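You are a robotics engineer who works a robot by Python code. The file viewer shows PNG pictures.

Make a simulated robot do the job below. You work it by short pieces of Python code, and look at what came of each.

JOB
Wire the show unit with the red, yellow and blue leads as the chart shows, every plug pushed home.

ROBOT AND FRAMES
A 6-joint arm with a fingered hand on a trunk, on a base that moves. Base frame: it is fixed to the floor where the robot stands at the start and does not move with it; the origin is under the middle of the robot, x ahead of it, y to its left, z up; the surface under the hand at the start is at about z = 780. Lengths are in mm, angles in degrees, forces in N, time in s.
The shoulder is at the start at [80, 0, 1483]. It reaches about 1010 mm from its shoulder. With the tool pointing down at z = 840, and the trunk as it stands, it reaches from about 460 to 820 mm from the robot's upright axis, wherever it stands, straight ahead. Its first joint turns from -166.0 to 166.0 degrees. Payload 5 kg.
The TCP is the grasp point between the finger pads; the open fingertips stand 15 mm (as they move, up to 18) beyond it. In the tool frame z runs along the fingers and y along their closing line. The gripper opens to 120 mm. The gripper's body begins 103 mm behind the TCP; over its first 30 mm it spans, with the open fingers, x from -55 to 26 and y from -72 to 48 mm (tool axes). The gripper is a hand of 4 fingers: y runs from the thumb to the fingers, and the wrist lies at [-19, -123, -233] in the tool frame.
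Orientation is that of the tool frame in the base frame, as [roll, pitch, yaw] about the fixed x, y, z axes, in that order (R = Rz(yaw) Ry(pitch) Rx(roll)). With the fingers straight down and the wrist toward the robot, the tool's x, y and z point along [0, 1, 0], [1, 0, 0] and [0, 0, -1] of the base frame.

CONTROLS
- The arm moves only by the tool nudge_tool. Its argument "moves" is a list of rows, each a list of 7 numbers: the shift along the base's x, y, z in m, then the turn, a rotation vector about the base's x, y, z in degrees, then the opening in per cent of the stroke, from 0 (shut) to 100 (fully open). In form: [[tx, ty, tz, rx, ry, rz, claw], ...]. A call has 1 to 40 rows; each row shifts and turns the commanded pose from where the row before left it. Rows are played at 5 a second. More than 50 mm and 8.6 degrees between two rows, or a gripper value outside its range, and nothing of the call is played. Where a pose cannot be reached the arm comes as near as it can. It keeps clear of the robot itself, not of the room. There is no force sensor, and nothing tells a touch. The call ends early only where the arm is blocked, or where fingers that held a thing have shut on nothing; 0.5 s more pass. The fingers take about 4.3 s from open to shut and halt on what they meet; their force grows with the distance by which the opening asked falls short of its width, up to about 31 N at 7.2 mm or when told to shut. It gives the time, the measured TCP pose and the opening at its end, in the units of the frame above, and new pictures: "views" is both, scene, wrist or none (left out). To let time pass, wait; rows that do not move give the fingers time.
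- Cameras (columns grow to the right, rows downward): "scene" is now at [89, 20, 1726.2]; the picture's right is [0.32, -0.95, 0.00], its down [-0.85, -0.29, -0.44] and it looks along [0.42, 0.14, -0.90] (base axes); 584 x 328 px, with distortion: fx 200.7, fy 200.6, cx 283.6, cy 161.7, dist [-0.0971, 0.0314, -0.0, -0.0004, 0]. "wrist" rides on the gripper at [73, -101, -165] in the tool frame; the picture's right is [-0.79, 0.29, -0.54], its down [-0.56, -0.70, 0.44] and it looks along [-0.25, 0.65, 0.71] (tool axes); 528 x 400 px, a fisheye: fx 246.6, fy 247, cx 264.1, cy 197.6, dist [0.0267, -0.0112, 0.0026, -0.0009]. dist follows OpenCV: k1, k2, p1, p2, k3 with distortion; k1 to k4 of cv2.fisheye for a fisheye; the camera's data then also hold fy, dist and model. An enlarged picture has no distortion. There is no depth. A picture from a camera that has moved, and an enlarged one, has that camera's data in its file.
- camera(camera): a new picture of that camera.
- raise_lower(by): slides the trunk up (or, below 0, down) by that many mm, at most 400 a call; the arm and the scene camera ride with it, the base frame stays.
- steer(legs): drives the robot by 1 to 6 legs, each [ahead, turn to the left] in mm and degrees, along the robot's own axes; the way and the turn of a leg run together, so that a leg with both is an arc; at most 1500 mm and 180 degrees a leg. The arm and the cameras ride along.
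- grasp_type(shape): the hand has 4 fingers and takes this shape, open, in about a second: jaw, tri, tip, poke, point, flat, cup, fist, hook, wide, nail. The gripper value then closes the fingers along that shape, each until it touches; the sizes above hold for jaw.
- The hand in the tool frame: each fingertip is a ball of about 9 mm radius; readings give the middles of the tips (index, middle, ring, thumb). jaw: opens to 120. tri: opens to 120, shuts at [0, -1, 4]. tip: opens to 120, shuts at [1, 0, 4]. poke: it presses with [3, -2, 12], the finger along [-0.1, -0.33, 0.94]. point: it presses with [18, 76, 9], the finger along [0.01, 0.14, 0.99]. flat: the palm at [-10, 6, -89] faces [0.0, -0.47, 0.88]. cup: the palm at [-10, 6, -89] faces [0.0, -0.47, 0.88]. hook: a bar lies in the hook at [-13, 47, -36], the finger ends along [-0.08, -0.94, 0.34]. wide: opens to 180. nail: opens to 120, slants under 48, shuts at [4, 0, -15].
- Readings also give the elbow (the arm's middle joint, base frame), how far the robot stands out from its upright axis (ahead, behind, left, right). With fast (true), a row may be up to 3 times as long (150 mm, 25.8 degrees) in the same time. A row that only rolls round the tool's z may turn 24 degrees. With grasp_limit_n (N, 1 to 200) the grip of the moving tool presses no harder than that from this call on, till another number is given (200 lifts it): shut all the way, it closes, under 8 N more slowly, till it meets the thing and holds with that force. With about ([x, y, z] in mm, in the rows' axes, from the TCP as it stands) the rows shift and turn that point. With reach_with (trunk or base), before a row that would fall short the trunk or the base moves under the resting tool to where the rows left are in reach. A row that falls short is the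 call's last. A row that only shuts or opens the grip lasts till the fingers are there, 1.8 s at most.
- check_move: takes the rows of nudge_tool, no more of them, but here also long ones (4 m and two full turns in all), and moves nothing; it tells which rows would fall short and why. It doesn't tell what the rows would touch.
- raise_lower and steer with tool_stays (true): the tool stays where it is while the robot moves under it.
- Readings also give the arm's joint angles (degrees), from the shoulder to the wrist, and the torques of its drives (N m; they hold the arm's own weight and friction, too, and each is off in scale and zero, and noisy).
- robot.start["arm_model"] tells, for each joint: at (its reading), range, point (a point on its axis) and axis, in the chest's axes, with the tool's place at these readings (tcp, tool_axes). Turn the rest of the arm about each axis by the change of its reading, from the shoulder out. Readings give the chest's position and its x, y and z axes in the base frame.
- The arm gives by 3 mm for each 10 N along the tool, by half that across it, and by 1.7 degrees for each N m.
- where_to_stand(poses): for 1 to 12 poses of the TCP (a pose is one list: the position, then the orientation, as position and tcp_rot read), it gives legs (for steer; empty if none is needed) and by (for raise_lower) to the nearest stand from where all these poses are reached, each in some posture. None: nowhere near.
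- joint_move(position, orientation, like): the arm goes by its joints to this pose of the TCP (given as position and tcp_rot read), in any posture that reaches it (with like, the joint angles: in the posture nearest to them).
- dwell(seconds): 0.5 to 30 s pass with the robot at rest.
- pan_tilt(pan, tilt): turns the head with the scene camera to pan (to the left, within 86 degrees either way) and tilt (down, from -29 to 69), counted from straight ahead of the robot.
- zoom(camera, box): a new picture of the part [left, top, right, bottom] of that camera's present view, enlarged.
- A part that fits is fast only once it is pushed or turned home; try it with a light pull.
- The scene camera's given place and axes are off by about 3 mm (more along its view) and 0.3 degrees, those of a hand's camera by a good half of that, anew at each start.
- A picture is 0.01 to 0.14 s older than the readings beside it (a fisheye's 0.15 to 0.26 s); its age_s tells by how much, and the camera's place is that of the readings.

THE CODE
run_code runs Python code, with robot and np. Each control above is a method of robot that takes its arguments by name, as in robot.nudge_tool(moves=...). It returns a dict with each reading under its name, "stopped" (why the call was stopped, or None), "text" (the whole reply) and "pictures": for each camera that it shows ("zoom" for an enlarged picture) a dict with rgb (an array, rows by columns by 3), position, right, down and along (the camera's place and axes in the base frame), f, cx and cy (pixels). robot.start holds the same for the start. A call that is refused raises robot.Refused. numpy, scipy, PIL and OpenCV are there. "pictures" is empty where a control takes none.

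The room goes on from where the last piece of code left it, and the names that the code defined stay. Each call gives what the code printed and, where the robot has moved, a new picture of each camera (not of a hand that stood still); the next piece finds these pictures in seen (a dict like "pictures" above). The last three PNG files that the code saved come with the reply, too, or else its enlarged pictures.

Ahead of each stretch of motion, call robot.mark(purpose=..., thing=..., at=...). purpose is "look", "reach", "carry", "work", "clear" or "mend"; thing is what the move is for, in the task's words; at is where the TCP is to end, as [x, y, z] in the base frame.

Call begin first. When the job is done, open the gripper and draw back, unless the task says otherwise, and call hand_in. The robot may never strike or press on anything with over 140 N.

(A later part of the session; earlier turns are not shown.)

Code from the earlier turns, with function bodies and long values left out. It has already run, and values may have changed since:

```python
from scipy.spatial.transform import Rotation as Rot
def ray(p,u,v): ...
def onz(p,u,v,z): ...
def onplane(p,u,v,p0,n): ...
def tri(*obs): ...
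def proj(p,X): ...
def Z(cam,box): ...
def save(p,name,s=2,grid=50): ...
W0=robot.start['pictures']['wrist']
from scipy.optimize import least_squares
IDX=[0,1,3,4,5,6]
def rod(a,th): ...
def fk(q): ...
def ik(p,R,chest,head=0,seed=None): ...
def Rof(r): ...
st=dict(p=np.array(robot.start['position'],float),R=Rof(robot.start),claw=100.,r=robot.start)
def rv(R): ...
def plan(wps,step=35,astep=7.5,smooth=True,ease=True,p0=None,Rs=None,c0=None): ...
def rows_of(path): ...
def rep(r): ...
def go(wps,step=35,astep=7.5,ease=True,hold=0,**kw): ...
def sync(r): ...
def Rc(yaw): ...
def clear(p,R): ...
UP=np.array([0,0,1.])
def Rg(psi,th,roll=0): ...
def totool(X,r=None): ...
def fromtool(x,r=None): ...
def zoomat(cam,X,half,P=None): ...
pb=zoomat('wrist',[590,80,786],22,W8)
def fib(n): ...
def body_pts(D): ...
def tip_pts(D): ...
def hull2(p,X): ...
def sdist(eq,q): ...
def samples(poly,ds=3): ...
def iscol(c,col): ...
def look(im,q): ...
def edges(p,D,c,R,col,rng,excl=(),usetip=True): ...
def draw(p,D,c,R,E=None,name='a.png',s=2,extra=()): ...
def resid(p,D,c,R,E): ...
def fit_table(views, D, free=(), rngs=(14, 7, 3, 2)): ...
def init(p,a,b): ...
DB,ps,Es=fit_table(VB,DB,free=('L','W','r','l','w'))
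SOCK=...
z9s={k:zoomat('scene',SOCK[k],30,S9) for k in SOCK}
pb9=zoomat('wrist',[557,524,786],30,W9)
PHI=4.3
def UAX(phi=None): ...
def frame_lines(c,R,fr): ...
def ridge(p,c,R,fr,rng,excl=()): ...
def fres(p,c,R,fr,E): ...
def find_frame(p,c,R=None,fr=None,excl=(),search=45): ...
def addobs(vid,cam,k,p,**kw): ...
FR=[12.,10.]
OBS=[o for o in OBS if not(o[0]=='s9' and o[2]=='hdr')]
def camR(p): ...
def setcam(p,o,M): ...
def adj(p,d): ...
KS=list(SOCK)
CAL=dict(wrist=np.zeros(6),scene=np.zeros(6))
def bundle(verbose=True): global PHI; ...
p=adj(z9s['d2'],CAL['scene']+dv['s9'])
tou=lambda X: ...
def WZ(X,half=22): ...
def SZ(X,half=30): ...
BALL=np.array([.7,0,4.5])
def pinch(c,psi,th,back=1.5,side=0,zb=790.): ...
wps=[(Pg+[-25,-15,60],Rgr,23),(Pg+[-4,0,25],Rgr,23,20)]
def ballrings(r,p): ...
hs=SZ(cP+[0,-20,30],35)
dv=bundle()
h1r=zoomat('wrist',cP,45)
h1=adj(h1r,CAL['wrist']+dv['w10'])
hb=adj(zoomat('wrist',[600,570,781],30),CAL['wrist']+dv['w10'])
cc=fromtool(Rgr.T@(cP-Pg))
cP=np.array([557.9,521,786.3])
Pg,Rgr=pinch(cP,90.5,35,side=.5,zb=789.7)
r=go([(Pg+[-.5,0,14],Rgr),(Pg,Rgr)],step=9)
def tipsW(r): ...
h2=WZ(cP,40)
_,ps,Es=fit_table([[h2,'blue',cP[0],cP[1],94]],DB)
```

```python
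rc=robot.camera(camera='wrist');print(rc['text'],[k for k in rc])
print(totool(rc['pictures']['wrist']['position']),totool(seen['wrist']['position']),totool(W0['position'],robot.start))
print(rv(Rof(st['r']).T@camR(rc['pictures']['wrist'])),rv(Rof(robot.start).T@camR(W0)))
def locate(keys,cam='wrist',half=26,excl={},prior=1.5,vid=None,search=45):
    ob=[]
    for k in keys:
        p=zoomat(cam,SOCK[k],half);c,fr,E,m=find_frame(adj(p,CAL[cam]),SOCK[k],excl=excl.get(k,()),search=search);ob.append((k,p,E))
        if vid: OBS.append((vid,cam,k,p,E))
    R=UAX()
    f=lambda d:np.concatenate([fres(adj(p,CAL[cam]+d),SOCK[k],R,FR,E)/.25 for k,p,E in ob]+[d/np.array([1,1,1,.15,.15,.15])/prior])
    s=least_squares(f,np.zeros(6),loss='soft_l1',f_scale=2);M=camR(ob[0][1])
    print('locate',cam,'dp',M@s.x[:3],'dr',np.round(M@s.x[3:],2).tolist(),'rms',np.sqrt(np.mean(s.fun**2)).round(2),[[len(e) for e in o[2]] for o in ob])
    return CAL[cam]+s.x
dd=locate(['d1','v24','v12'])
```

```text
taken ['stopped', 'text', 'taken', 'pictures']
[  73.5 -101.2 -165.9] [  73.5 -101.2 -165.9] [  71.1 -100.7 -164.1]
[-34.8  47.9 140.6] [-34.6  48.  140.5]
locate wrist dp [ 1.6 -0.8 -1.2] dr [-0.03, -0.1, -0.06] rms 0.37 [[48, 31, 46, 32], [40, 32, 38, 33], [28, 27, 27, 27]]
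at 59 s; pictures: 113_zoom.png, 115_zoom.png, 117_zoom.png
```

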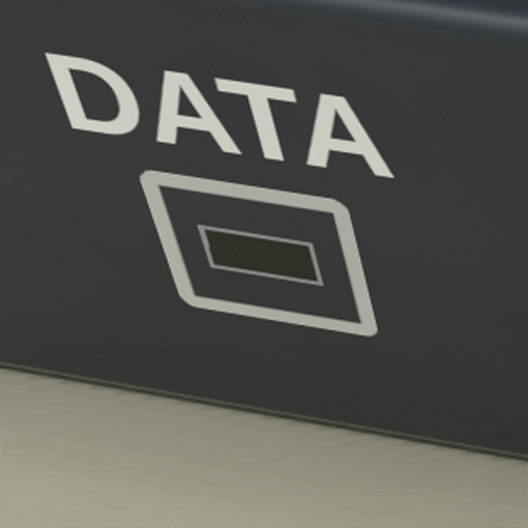

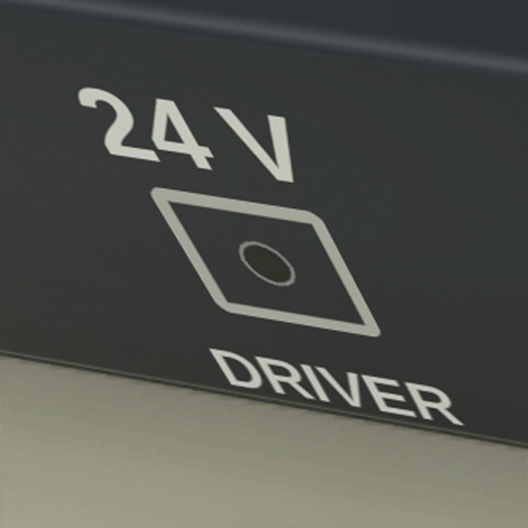

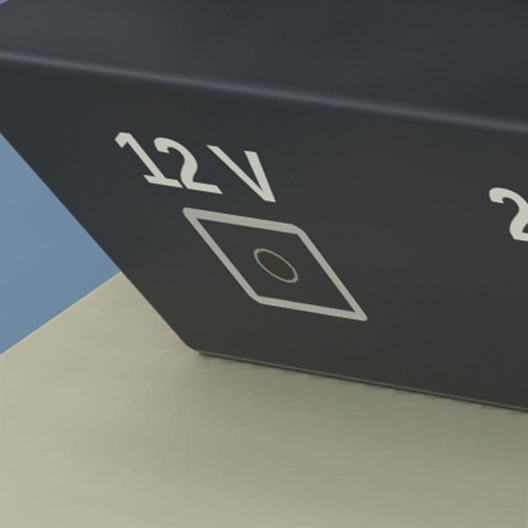

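```python
CT=np.array([73,-101,-165.]);CR=Rot.from_rotvec(np.radians([-34.7,47.95,140.55])).as_matrix()
def toolpose(d,P=None):
    P=P or robot.camera(camera='wrist')['pictures']['wrist'];q=adj(P,d-CAL['wrist']);R=camR(q)@CR.T
    return np.array(q['position'])-R@CT,R
Pt,Rt=toolpose(dd);print(Pt,Pt-Pg,rv(Rt@Rgr.T))
def jac(r,pt_tool=(0,0,0)):
    q=np.array(r['joint angles']);a,b,pts=fk(q);C=rod(UP,r['robot x, y, heading'][2]);X=a+b@np.array(pt_tool,float)
    return np.array([C@np.cross(pts[i][1],X-pts[i][0])/1000 for i in IDX])
# gravity model from free readings
FREE=[([-54.0,12.0,0,113.3,-29.6,-99.9,42.1],[-0.17,16.54,-1.56,9.21,-0.83,1.26,-0.26]),
([-50.2,25.3,0,97.4,-11.5,-109.2,35.5],[0.41,21.51,-1.51,9.15,-0.27,0.84,-0.24]),
([17.8,50.2,0,39.3,15.8,-95.9,-112.1],[0.63,29.46,-2.21,9.32,0.85,-0.27,-0.28]),
([15.2,47.4,0,55.2,16.9,-107.8,-105.7],[0.67,28.71,-2.09,8.59,0.7,-0.04,-0.36]),
([5.1,32.8,0,76.0,29.8,-104.4,-76.5],[0.65,24.54,-1.93,9.43,1.37,0.25,-0.26]),
([5.2,32.8,0,76.0,29.8,-104.4,-76.5],[0.48,23.82,-1.63,8.95,1.13,0.26,-0.32]),
([-27.0,23.2,0,59.4,20.9,-38.0,18.8],[-0.12,23.02,-1.87,10.16,0.51,1.73,-0.25]),
([31.9,-15.4,0,105.3,41.7,-63.2,-16.3],[0.19,5.32,-1.63,10.31,1.49,0.79,-0.36]),
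([31.9,-10.8,0,133.5,36.4,-88.9,4.7],[1.0,7.43,-1.63,9.05,1.3,1.46,-0.34]),
([10.0,-4.7,0,106.6,18.9,-56.1,24.7],[-0.28,11.65,-1.8,10.81,0.61,1.72,-0.28])]
def greg(q):
    a,b,pts=fk(np.array(q,float));Ms=[(pts[3][0],1),(pts[5][0],4),(a+b@[-19,-60,-150],6),(a+b@[30,-60,-150],6),(a+b@[-19,-60,-80],6)]
    return np.c_[np.array([[np.cross(pts[i][1],X-pts[i][0])[2]/1000 if i<=j else 0 for X,j in Ms] for i in IDX]),np.eye(6)]
TW=np.array([.5,.6,.4,.12,.12,.05])
def force(r,pt=(0,0,0)):
    A=np.vstack([greg(q)/TW[:,None] for q,t in FREE]);y=np.concatenate([np.array(t)[IDX]/TW for q,t in FREE]);w=np.linalg.lstsq(A,y,rcond=None)[0]
    dt=np.array(r['joint torques'])[IDX]-greg(r['joint angles'])@w
    F,res=np.linalg.lstsq(-jac(r,pt)/TW[:,None],dt/TW,rcond=None)[:2]
    return F,res.round(1),np.round(dt,2).tolist(),np.std(A@w-y).round(2)
for n,pt in dict(index=(0,22,12),thumb=(0,-24,12),pip=(8,50,-42),mkn=(-13,50,-78),rkn=(-36,46,-88),rpip=(-40,10,-38)).items(): print(n,force(st['r'],pt))
hs=SZ(cP+[0,-20,30],30);save(hs,'a.png');save(WZ([600,490,850],50),'b.png')
```

```text
[557.1 513.6 795.6] [-0.4 -2.7  2.6] [-0.2 -0.6 -0.1]
index (array([-6.7,  0.1,  4.3]), array([10.1]), [1.81, 1.22, -1.17, -1.03, 0.73, 0.13], np.float64(0.72))
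thumb (array([-6.2, -0.6,  4.2]), array([25.]), [1.81, 1.22, -1.17, -1.03, 0.73, 0.13], np.float64(0.72))
pip (array([-7.7,  1.1,  4. ]), array([4.6]), [1.81, 1.22, -1.17, -1.03, 0.73, 0.13], np.float64(0.72))
mkn (array([-8.4,  2. ,  3.7]), array([9.5]), [1.81, 1.22, -1.17, -1.03, 0.73, 0.13], np.float64(0.72))
rkn (array([-8.4,  2.9,  3.9]), array([7.5]), [1.81, 1.22, -1.17, -1.03, 0.73, 0.13], np.float64(0.72))
rpip (array([-6.7,  1.5,  4.4]), array([26.6]), [1.81, 1.22, -1.17, -1.03, 0.73, 0.13], np.float64(0.72))
at 59 s; pictures: a.png, b.png
```

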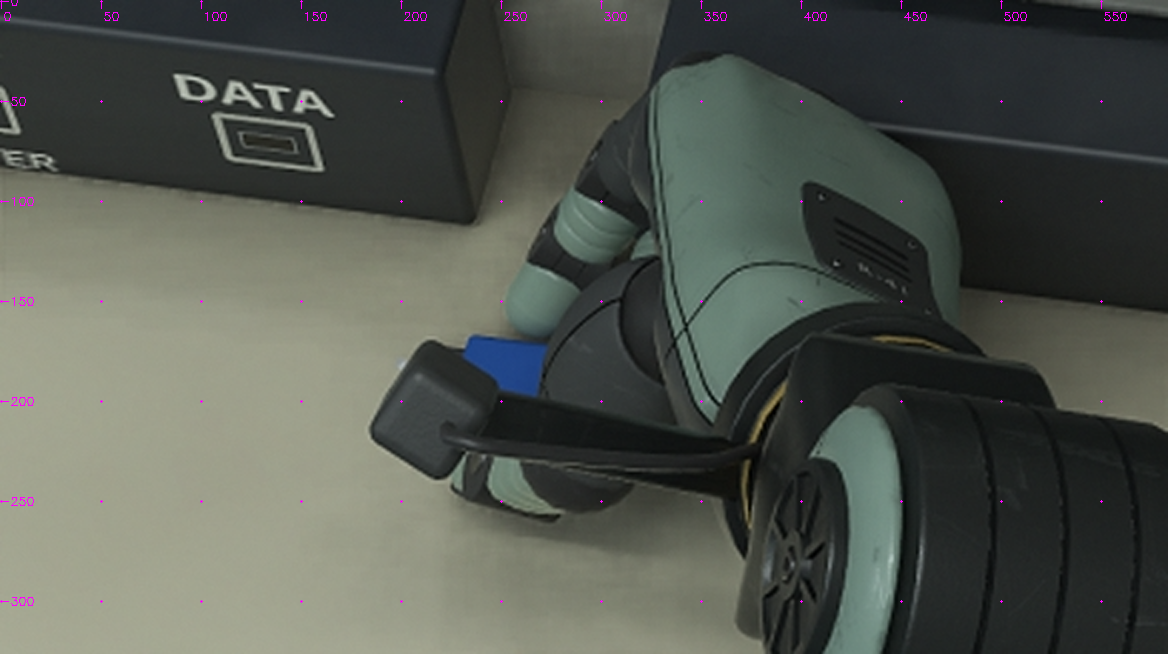

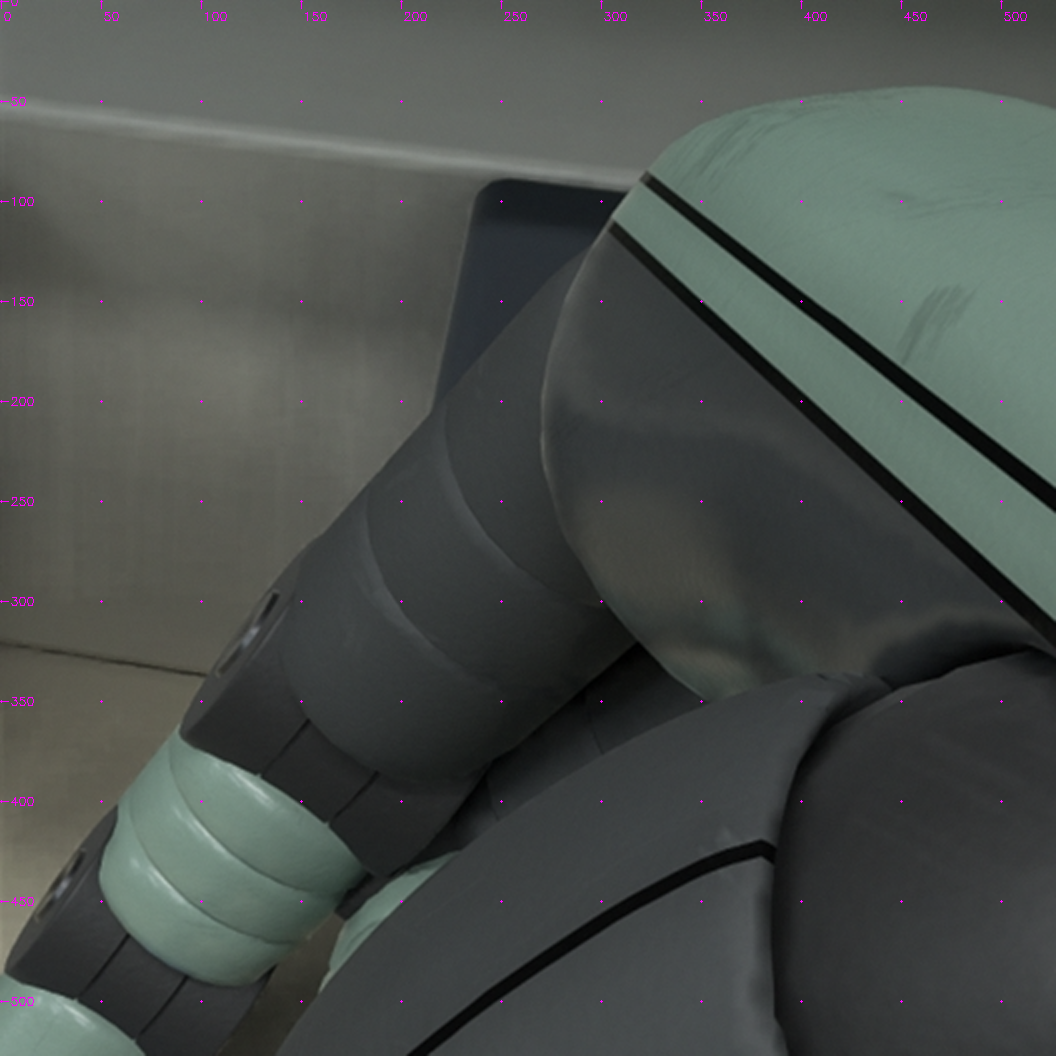

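```python
Pg,Rgr=pinch(cP,87.5,35,side=1.8,zb=789.7,back=.5)
r=go([(Pg,Rgr)],step=9)
print(force(r,(8,50,-42)))
dd=locate(['d1','v24','v12']);Pt,Rt=toolpose(dd);print(Pt,Pt-Pg,rv(Rt@Rgr.T),[Pt+Rt@np.array(r['fingertips'][i]) for i in (0,3)])
def ballrings(r,p,Pt,Rt):
    out=[]
    for i,rad in ((0,9),(3,10)):
        c=Pt+Rt@np.array(r['fingertips'][i]);d=c-p['position'];d/=np.linalg.norm(d);a=np.cross(d,UP);a/=np.linalg.norm(a);b=np.cross(d,a)
        t=np.linspace(0,2*np.pi,40)[:,None];out.append(c+rad*(np.cos(t)*a+np.sin(t)*b))
    return out
h2=adj(zoomat('wrist',cP,40),dd);_,ps,Es=fit_table([[h2,'blue',cP[0],cP[1],94]],DB);draw(h2,DB,*ps[0],Es[0],'a.png',extra=ballrings(r,h2,Pt,Rt));
```

```text
t 59.6 stop None pos [554.3, 517.2, 794.2] err [-1.6 -0.2  1.2] rerr [ 0.1 -0.2  0.2] open 29.2
 q [10.1, -4.0, 0.0, 102.5, 19.4, -52.6, 23.6] tq [2.8, 12.21, -1.49, 9.52, -0.19, 2.18, -0.22]
 tips [[0.3, 22.4, 4.6], [-11.3, -3.8, -55.0], [-33.7, -8.0, -65.3], [0.7, -24.1, 3.2]] chest [10.7, 251.6, 1370.7] base [13.2, 251.5, 24.5]
(array([-6.1,  1.8,  3.5]), array([3.4]), [2.45, 0.65, -1.4, -0.88, 0.44, 0.1], np.float64(0.72))
locate wrist dp [ 0.8 -1.4 -1.1] dr [-0.29, -0.24, 0.46] rms 0.5 [[49, 32, 46, 32], [41, 32, 39, 33], [29, 27, 27, 28]]
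[556.3 514.8 795.5] [ 0.4 -2.6  2.5] [-0.4 -0.5  0.3] [array([578.9, 516.9, 792.1]), array([532.4, 518.1, 793. ])]
med res 0.45 198 [[557.8, 520.9, 93.7]]
at 60 s; pictures: scene, wrist, a.png
```

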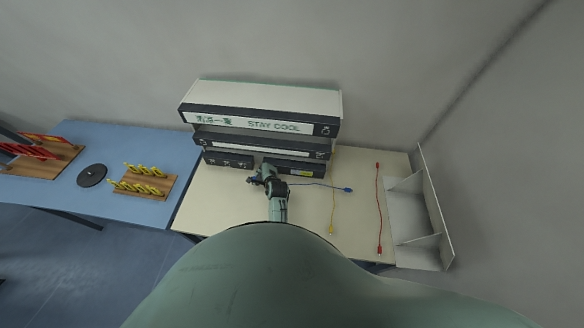

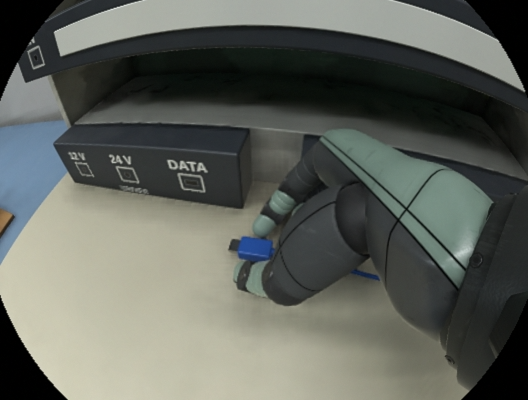

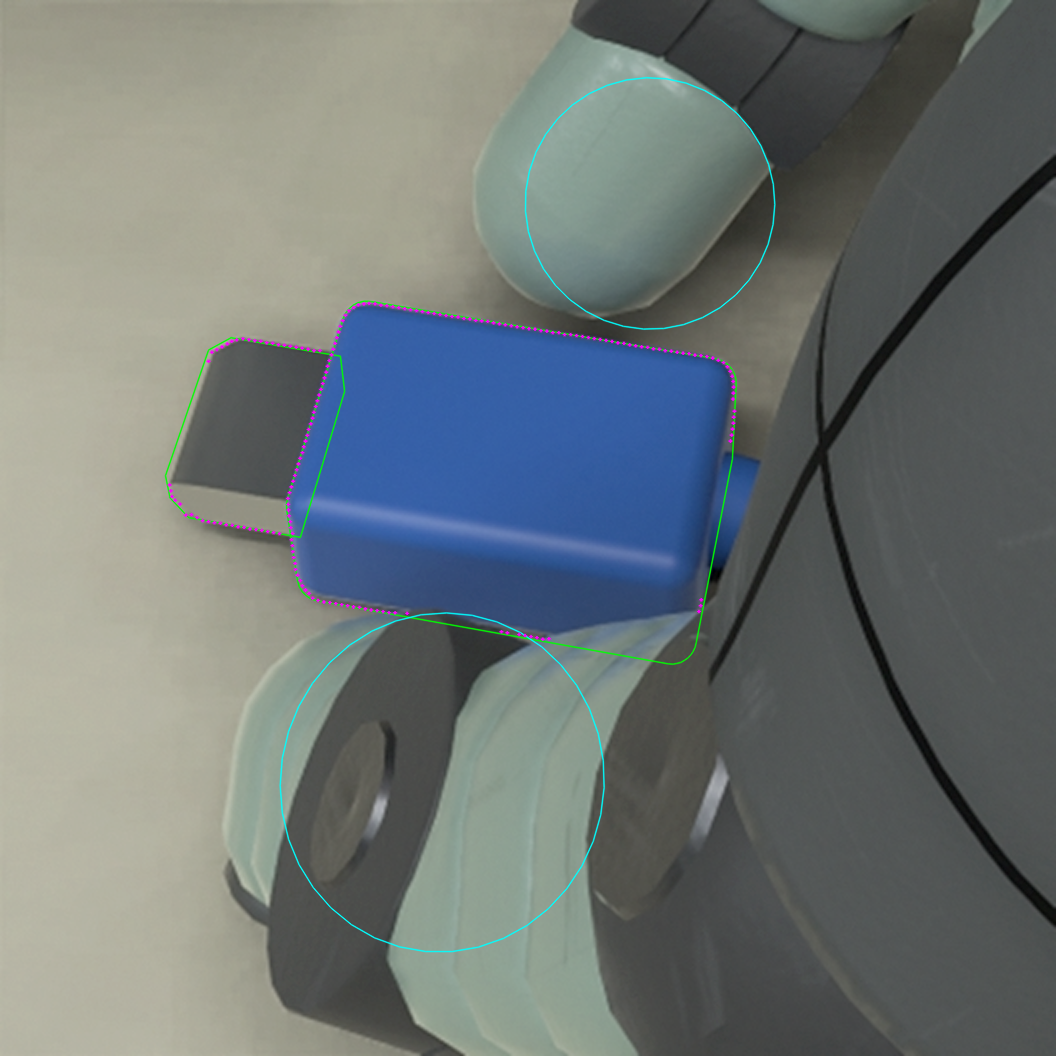

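```python
h2raw=zoomat('wrist',cP,40)
TIPOBS=[(h2raw,(297,98),np.array([.9,22.5,4.9]))]
def tipres(cal):
    out=[]
    for p,uv,x in TIPOBS:
        q=adj(setcam(p,CT,CR),cal);o,d=ray(q,*uv);out.append(np.cross(d,x-o))
    return np.concatenate(out)
print(tipres(CAL['wrist']),tipres(np.zeros(6)),np.round(CR.T,3).tolist())
for k in ('d1','v24','v12'): addobs('w11','wrist',k,zoomat('wrist',SOCK[k],26))
def bundle(verbose=True):
    global PHI
    vids=sorted({o[0] for o in OBS});O=np.array([597.,597,812])
    loc0=np.array([UAX().T@(np.array(SOCK[k])-O) for k in KS]);n=len(KS)
    x0=np.r_[PHI,loc0[:,0].mean(),loc0[:,1:].ravel(),CAL['wrist'],CAL['scene'],np.zeros(6*len(vids))]
    def un(x):
        R=UAX(x[0]);yz=x[2:2+2*n].reshape(-1,2);c={k:O+R@np.r_[x[1],yz[i]] for i,k in enumerate(KS)}
        b=2+2*n;return R,c,dict(wrist=x[b:b+6],scene=x[b+6:b+12]),dict(zip(vids,x[b+12:].reshape(-1,6)))
    def f(x):
        R,c,cal,dv=un(x)
        out=[fres(adj(p,cal[cam]+dv[vid]),c[k],R,FR,E)/.3 for vid,cam,k,p,E in OBS]
        out+=[cal['wrist']/[1.8,1.8,2.5,.2,.2,.2],cal['scene']/[3,3,5,.3,.3,.3],tipres(cal['wrist'])/.7]
        out+=[dv[v]/(np.array([1,1,1,.15,.15,.15])*(4 if v in('w1','w6') else 1)) for v in vids]
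        return np.concatenate(out)
    s=least_squares(f,x0,loss='soft_l1',f_scale=2,max_nfev=25,x_scale='jac');R,c,cal,dv=un(s.x)
    PHI=s.x[0];SOCK.update(c);CAL.update(cal)
    if verbose:
        print('phi',PHI.round(2),'rms',np.sqrt(np.mean(s.fun**2)).round(2))
        for k in KS: print(' ',k,c[k],R.T@(c[k]-c['d1']))
        print({k:np.round(v,2).tolist() for k,v in cal.items()});print({k:np.round(v,2).tolist() for k,v in dv.items()})
    return dv
dv=bundle();dd=CAL['wrist']+dv['w11']
Pt,Rt=toolpose(dd);print(Pt,Pt-Pg,rv(Rt@Rgr.T),[Pt+Rt@np.array(r['fingertips'][i]) for i in (0,3)])
hs=adj(zoomat('scene',[595,505,835],18),CAL['scene']+dv['s9']);hw=adj(zoomat('wrist',[595,505,835],40),dd)
save(hs,'a.png');save(hw,'b.png')
```

```text
[-1.7 -2.6  1.2] [-0.  -2.8  2. ] [[-0.789, 0.29, -0.541], [-0.56, -0.7, 0.442], [-0.251, 0.652, 0.716]]
w11 wrist d1 [598.1 597.  814.6] [11.9, 9.98] [49, 32, 46, 32] 0.27
w11 wrist v24 [592.4 676.  815.8] [11.8, 9.95] [41, 32, 38, 33] 0.22
w11 wrist v12 [586.9 749.3 817.1] [11.69, 9.9] [29, 27, 27, 28] 0.14
phi 4.19 rms 0.36
  hdr [ 625.1  240.1 1107.3] [  -0.  -355.5  296.3]
  out [625.1 239.6 959.1] [   0. -356.  148.]
  lbin [587.7 749.9 959.2] [ -0.  155.6 148.2]
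  v24 [593.2 674.7 811.1] [ 0.  80.3  0. ]
  v12 [587.7 749.8 811.1] [  0.  155.5   0. ]
  d1 [599.1 594.7 811.1] [0. 0. 0.]
  d2 [610.1 444.7 810.7] [   0.  -150.3   -0.3]
{'wrist': [2.01, 1.64, 1.18, -0.06, 0.06, -0.15], 'scene': [0.38, -1.13, -4.7, 0.04, 0.12, 0.13]}
{'s9': [0.04, -0.12, -0.17, 0.01, 0.03, 0.03], 'w1': [1.86, 0.21, 0.15, 0.02, -0.19, 0.17], 'w10': [-1.07, -0.09, -0.54, -0.1, -0.02, 0.1], 'w11': [0.93, 0.04, 0.78, 0.11, -0.07, -0.47], 'w6': [-6.06, 2.38, -1.82, 0.05, 0.39, 0.26], 'w9': [-0.3, -0.02, 0.11, -0.01, 0.01, 0.07]}
[556.1 515.5 795.9] [ 0.2 -1.9  2.9] [-0.3 -0.4  0.3] [array([578.6, 517.5, 792.4]), array([532.1, 518.8, 793.4])]
at 60 s; pictures: a.png, b.png
```

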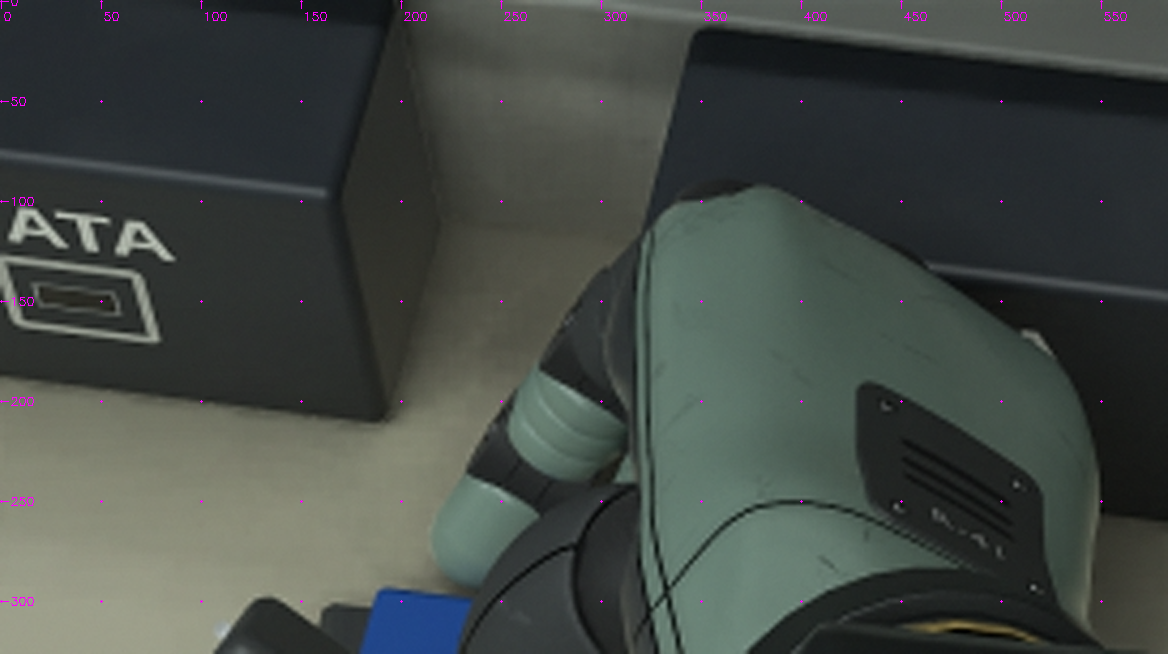

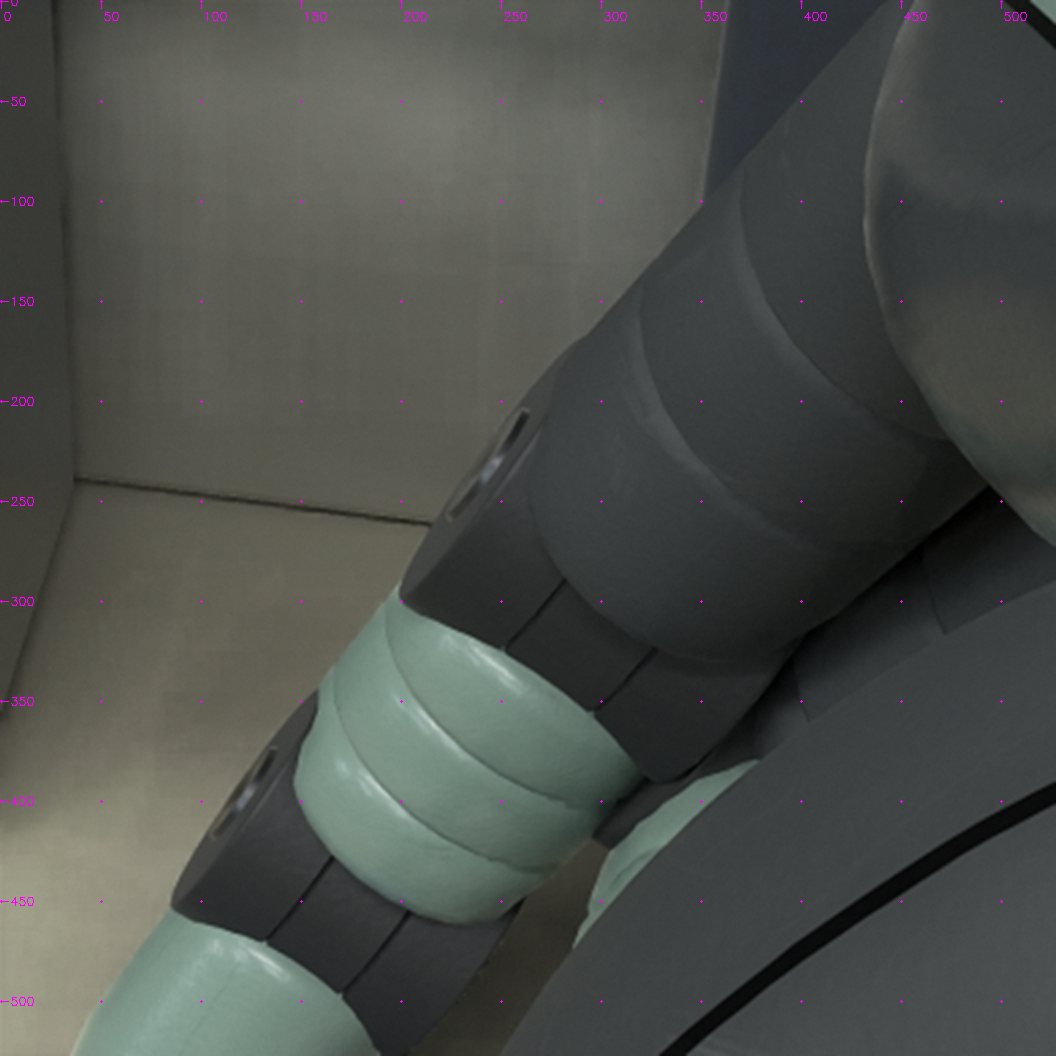

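```python
print('PIP disc',Rt.T@(tri((hs,283,160),(hw,244,232))[0]-Pt))
cP=np.array([558.8,519,787.3]);ZT=781.
r=go([(st['p']+[-2.5,.7,0],Rgr)],step=9)
print(force(r,(8,50,-42)),force(r,(0,22,12)))
dd=locate(['d1','v24','v12']);Pt,Rt=toolpose(dd);print(Pt,Pt-st['p'],rv(Rt@Rgr.T),[Pt+Rt@np.array(r['fingertips'][i]) for i in (0,3)])
h2=adj(zoomat('wrist',cP,40),dd);_,ps,Es=fit_table([[h2,'blue',cP[0],cP[1],94]],DB);draw(h2,DB,*ps[0],Es[0],'a.png',extra=ballrings(r,h2,Pt,Rt));
```

```text
PIP disc [ 16.8  39.5 -41.6]
t 60.3 stop None pos [554.5, 516.8, 795.2] err [ 1.1 -1.3  2.2] rerr [ 0.1 -0.1 -0.1] open 30.1
 q [10.1, -4.2, 0.0, 102.8, 19.4, -52.7, 23.8] tq [0.98, 11.05, -1.69, 9.38, -0.03, 1.61, -0.31]
 tips [[0.8, 25.0, 4.6], [-11.3, -3.8, -55.0], [-33.7, -8.0, -65.3], [1.3, -22.7, 2.6]] chest [12.2, 252.0, 1371.3] base [13.2, 251.5, 24.5]
(array([-3.4,  0.6,  3.8]), array([4.8]), [0.63, -0.42, -1.54, -0.72, -0.14, 0.01], np.float64(0.72)) (array([-2.9,  0.2,  3.9]), array([3.1]), [0.63, -0.42, -1.54, -0.72, -0.14, 0.01], np.float64(0.72))
locate wrist dp [ 0.2 -0.9  0.4] dr [0.05, 0.18, -0.03] rms 0.22 [[49, 31, 47, 32], [41, 32, 39, 33], [29, 27, 28, 28]]
[554.7 515.9 795.8] [ 1.3 -2.2  2.8] [ 0.1 -0.1 -0.2] [array([579.9, 518. , 792.5]), array([532.2, 519.5, 794.4])]
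med res 0.44 170 [[558.0, 518.7, 93.4]]
at 60 s; pictures: scene, wrist, a.png
```

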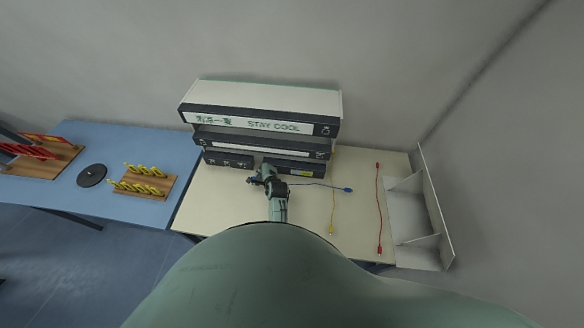

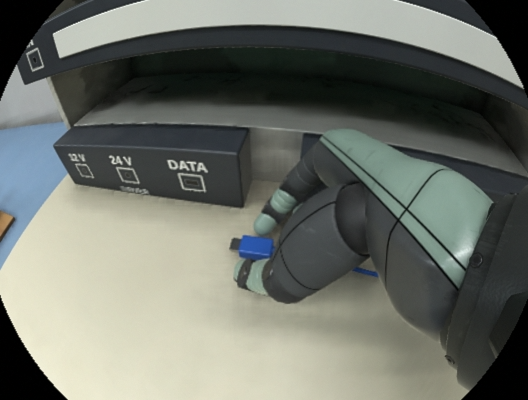

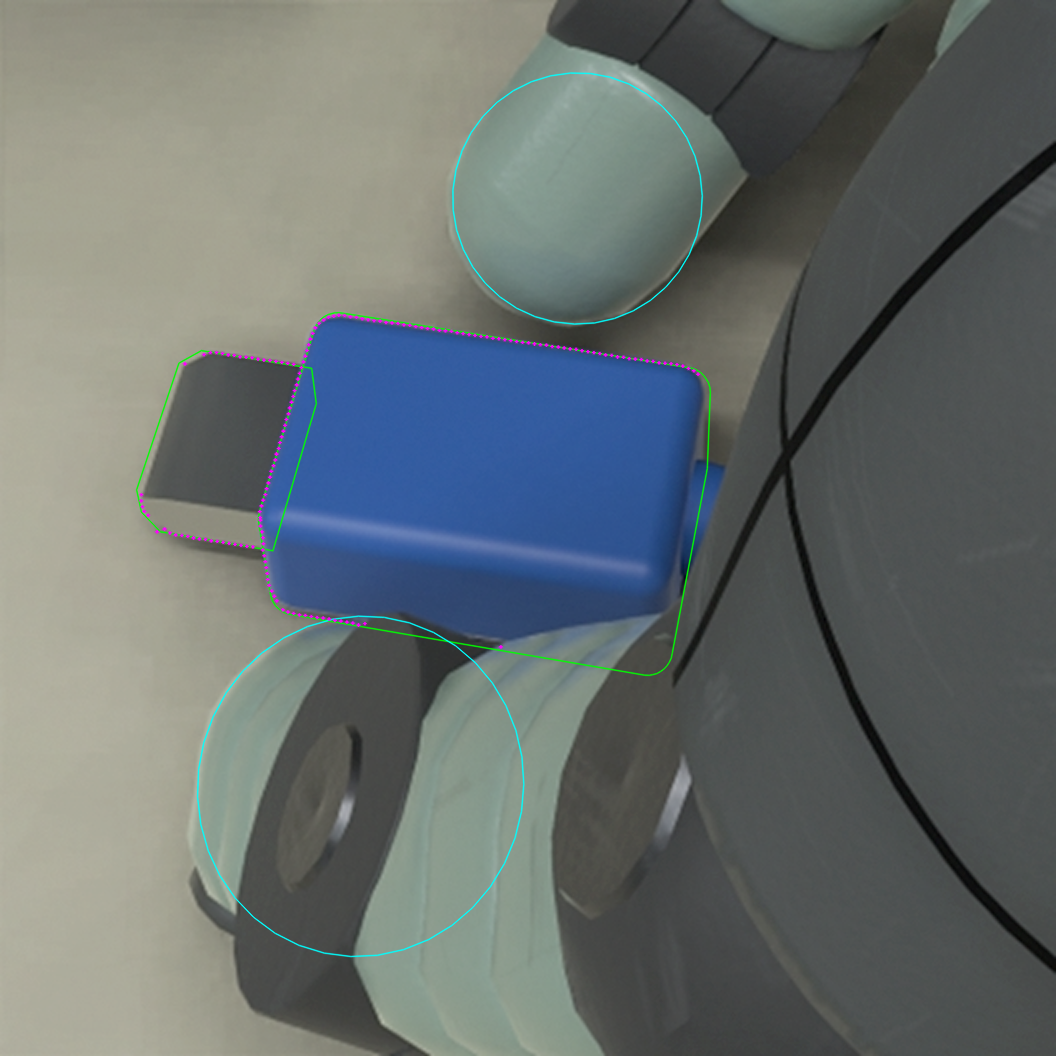

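```python
ds=CAL['scene']+dv['s9']
hs=adj(zoomat('scene',[552,519,792],14),ds);draw(hs,DB,*ps[0],None,'a.png',extra=ballrings(r,hs,Pt,Rt))
hw=adj(zoomat('wrist',[530,523,790],20),dd);save(hw,'b.png')
DB2,ps2,Es2=fit_table([[h2,'blue',558,518.7,93.5],[adj(pb9,CAL['wrist']+dv['w9']),'blue',558,519,93.5],[adj(pb,CAL['wrist']),'blue',589,79,-88]],DB,free=('L','W','H','l','w','h'));print({k:round(float(v),2) for k,v in DB2.items()})
draw(h2,DB2,*ps2[0],Es2[0],'c.png');
```

```text
med res 0.21 530 [[558.2, 518.9, 94.0], [558.2, 518.5, 93.8], [592.0, 77.6, -88.1]]
{'L': 27.71, 'W': 17.49, 'H': 12.58, 'r': 1.7, 'l': 9.11, 'w': 12.49, 'h': 3.77, 'c': 1.5, 'k': 0.8, 'round': 0.0}
at 60 s; pictures: a.png, b.png, c.png
```

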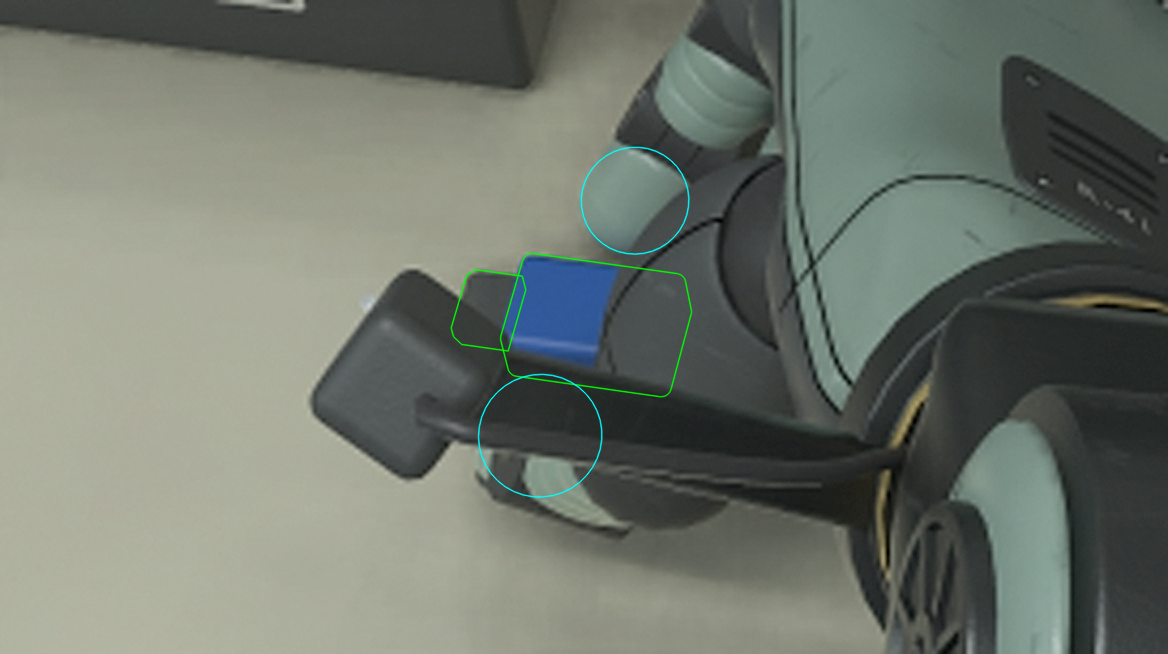

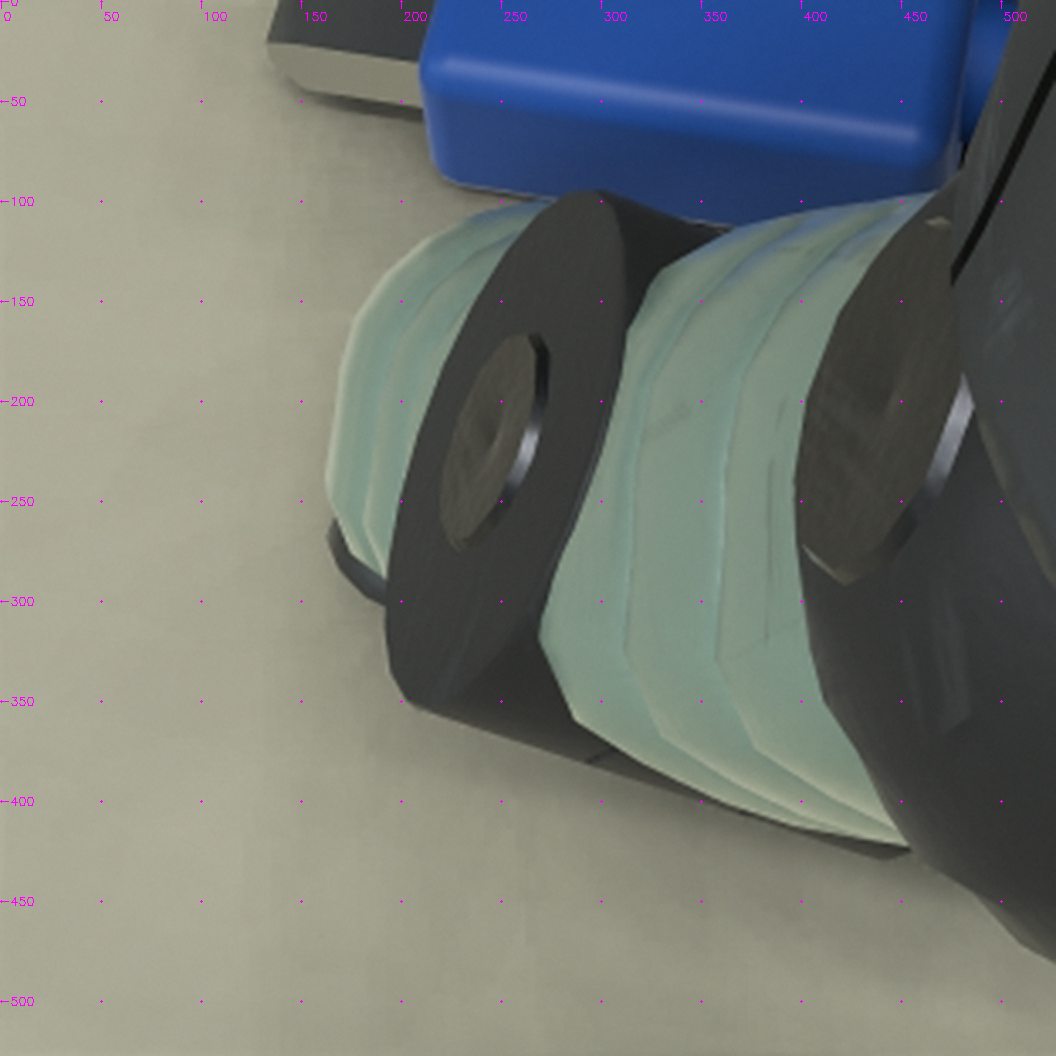

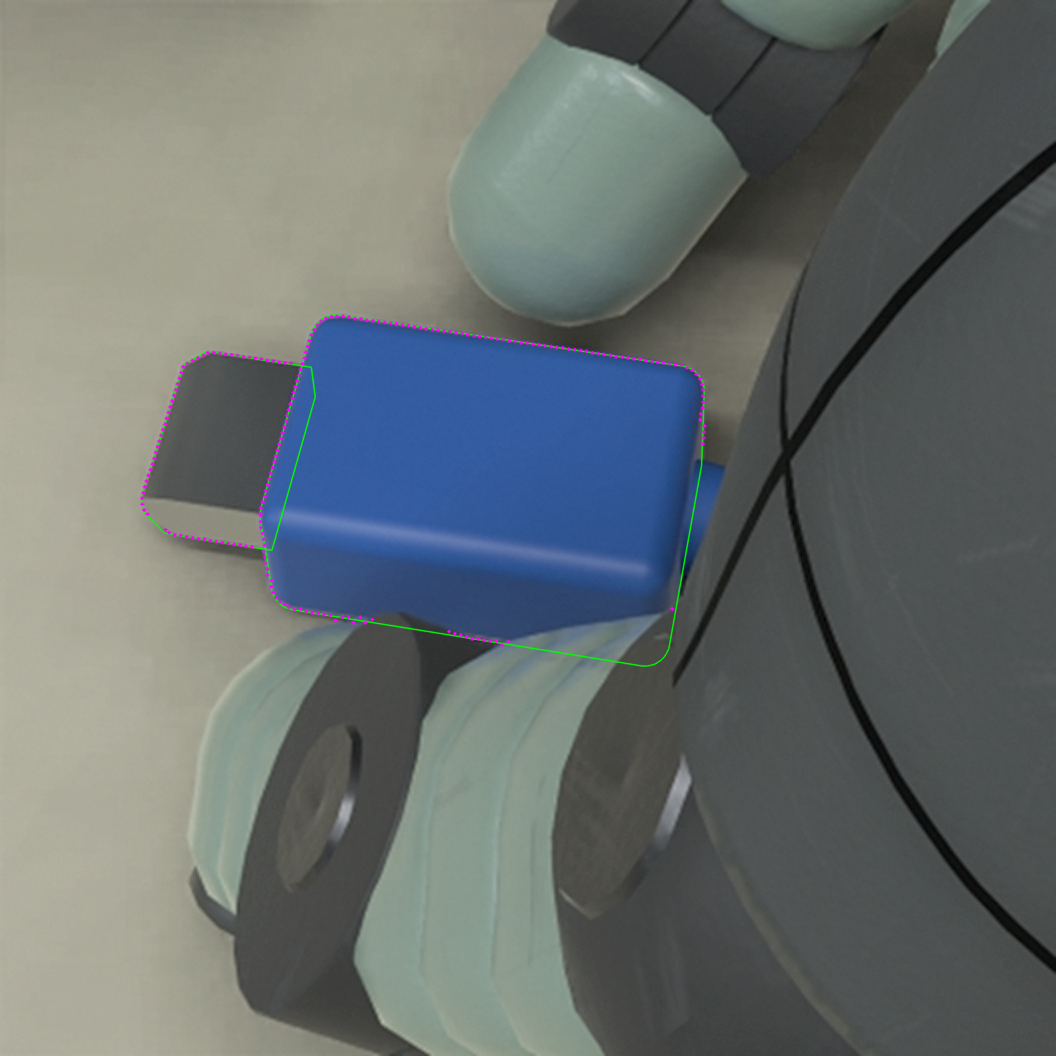

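```python
DB.update(L=27.7,W=17.5,H=12.6,l=9.1,w=12.1,h=4.4)
r=robot.nudge_tool(moves=[[0,0,0,0,0,0,0]],grasp_limit_n=8);st['claw']=0;rep(r)
print(force(r,(0,0,12)))
dd=locate(['d1','v24','v12']);Pt,Rt=toolpose(dd);print(Pt,Pt-st['p'],rv(Rt@Rgr.T),[Pt+Rt@np.array(r['fingertips'][i]) for i in (0,3)])
def fit_free(views,D,c,R,col,sig=(1.5,1.5,1.5),rsig=10,rngs=(14,7,3,2),excl=None,extra=None,usetip=True):
    x=np.zeros(6);excl=excl or [()]*len(views)
    un=lambda x:(c+R@x[:3],R@Rot.from_rotvec(np.radians(x[3:])).as_matrix())
    for it,rng in enumerate(rngs):
        Es=[edges(p,D,*un(x),col,rng,e,usetip) for p,e in zip(views,excl)]
        def f(x):
            o=[resid(p,D,*un(x),E) for p,E in zip(views,Es)]
            pr=np.r_[x[:3]/np.array(sig),x[3:]/rsig]
            if extra: pr=np.r_[pr,extra(*un(x))]
            return np.concatenate(o+[np.tile(pr/5,50)])
        s=least_squares(f,x+1e-3,loss='soft_l1' if it<2 else 'cauchy',f_scale=.6,max_nfev=30);x=s.x
    c2,R2=un(x);print('fit c',c2,'rpy',Rot.from_matrix(R2).as_euler('xyz',degrees=True),'med',np.median(np.abs(s.fun[:sum(len(e) for E in Es for e in E)])).round(2),[[len(e) for e in E] for E in Es])
    return c2,R2,Es
h2=adj(zoomat('wrist',cP,36),dd)
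c2,R2,Es=fit_free([h2],DB,np.array([556,519,787.3]),rod(UP,93),'blue',sig=(3,3,.5),rngs=(22,12,6,3,2))
draw(h2,DB,c2,R2,Es[0],'a.png',extra=ballrings(r,h2,Pt,Rt));
```

```text
t 62.0 stop None pos [554.7, 516.2, 795.7] err [ 1.3 -1.9  2.7] rerr [ 0.2  0.1 -0. ] open 13.7
 q [10.3, -4.1, 0.0, 102.6, 19.5, -53.0, 23.7] tq [0.7, 10.48, -1.86, 9.39, 0.32, 1.45, -0.42]
 tips [[2.3, 14.8, 5.2], [-11.4, -5.1, -62.4], [-33.2, -8.1, -71.9], [1.1, -16.8, 4.3]] chest [12.7, 251.9, 1371.4] base [13.2, 251.5, 24.5]
(array([-1. , -0.2,  3.2]), array([0.2]), [0.35, -1.02, -1.52, -0.38, -0.28, -0.1], np.float64(0.72))
locate wrist dp [-0.2  0.8 -1. ] dr [-0.02, 0.02, -0.1] rms 0.37 [[50, 32, 47, 32], [41, 32, 39, 33], [29, 27, 28, 28]]
[555.3 515.7 795.3] [ 1.8 -2.5  2.3] [ 0.2  0.1 -0.2] [array([570.3, 519.8, 792.3]), array([538.6, 519.8, 792.4])]
fit c [554.4 519.4 787.3] rpy [-2.   0.5 93.4] med 0.23 [[113, 70]]
at 62 s; pictures: scene, wrist, a.png
```

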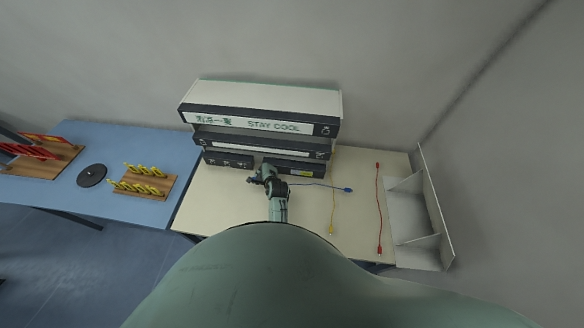

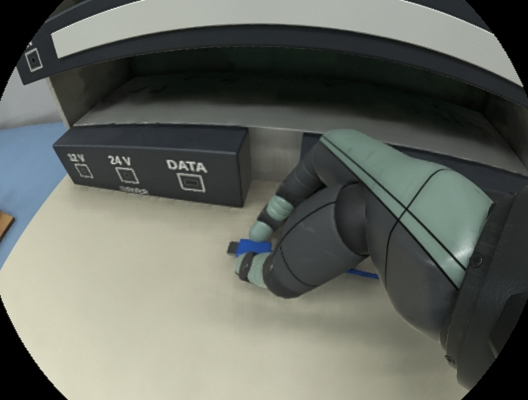

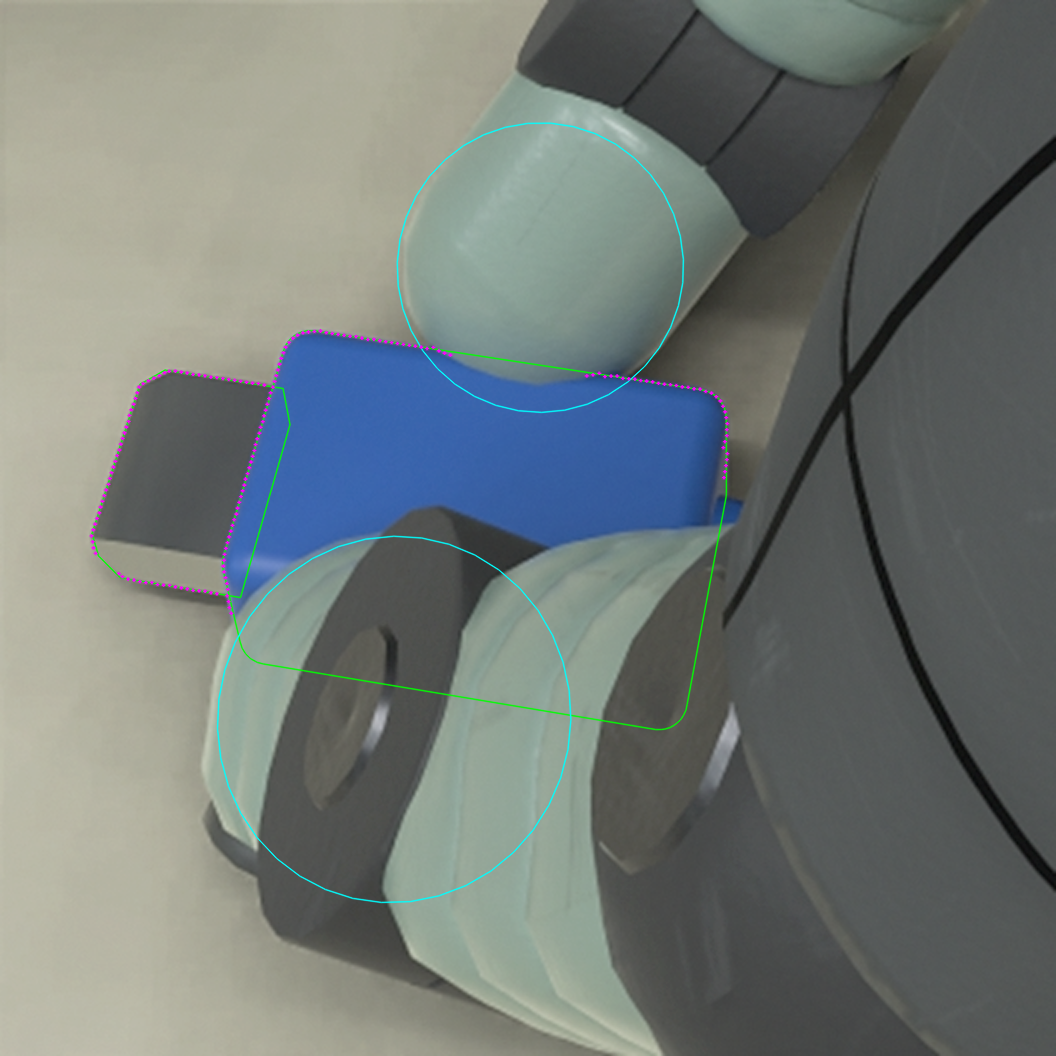

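```python
G=dict(c=Rt.T@(c2-Pt),R=Rt.T@R2);print(G['c'])
robot.mark(purpose='carry',thing='blue lead, left plug, to the driver DATA socket',at=[560,592,819])
r=robot.nudge_tool(moves=[[0,0,0,0,0,0,0],[0,0,.003,0,0,0,0],[-.001,0,.006,0,0,0,0],[-.004,0,.008,0,0,0,0],[-.008,0,.008,0,0,0,0],[-.006,0,.004,0,0,0,0]],grasp_limit_n=20)
st['p']=st['p']+[-19,0,29];rep(r);print(force(r))
def inhand(D,col,d=None,half=36,rngs=(16,8,4,2),name='a.png',excl=None,extra_draw=(),usetip=True):
    d=CAL['wrist'] if d is None else d
    P=robot.camera(camera='wrist')['pictures']['wrist'];Pt,Rt=toolpose(d,P)
    c=Pt+Rt@G['c'];R=Rt@G['R'];h=adj(zoomat('wrist',c+R@[6,0,0],half,P),d)
    ymid=G.get('ymid',G['c'][1])
    c2,R2,Es=fit_free([h],D,c,R,col,sig=(2,2,2),rngs=rngs,excl=excl,extra=lambda c,R:[((Rt.T@(c+R@[0,0,G.get('up',5)]-Pt))[1]-ymid)/1.],usetip=usetip)
    Gc=Rt.T@(c2-Pt);GR=Rt.T@R2
    print(' in tool',Gc,'change',G['R'].T@(Gc-G['c']),rv(G['R'].T@GR))
    G.update(c=Gc,R=GR);draw(h,D,c2,R2,Es[0],name,extra=list(extra_draw))
    return Pt,Rt,c2,R2,h
dd=locate(['d1','v24','v12']);Pt,Rt,c2,R2,h=inhand(DB,'blue',dd);print(Pt-st['p'])
```

```text
[-1.6 -1.   8.7]
t 63.9 stop None pos [535.4, 517.1, 822.5] err [ 1.  -1.   0.5] rerr [ 0.   0.1 -0.1] open 12.9
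 q [9.3, -6.5, 0.0, 109.6, 17.6, -56.8, 26.5] tq [0.87, 10.61, -1.17, 10.69, 0.85, 1.58, -0.35]
 tips [[2.3, 14.8, 5.2], [-10.6, -3.3, -70.4], [-32.8, -5.6, -77.7], [1.1, -17.5, 3.5]] chest [12.8, 253.0, 1371.3] base [13.2, 251.5, 24.5]
(array([ 1. ,  0.1, -0.4]), array([4.2]), [0.52, 0.18, -0.18, 0.19, -0.2, -0.03], np.float64(0.72))
locate wrist dp [-0.4 -0.5  0.4] dr [0.01, 0.06, -0.12] rms 0.39 [[44, 27, 41, 27], [40, 29, 38, 30], [30, 25, 28, 26]]
fit c [535.3 519.3 812.8] rpy [-4.1  0.3 94.8] med 0.23 [[110, 72]]
 in tool [-2.3 -0.4  9.3] change [-0.2 -0.6 -0.9] [-2.1 -0.4  1.4]
[ 1.1 -2.3 -0.2]
at 64 s; pictures: scene, wrist, a.png
```

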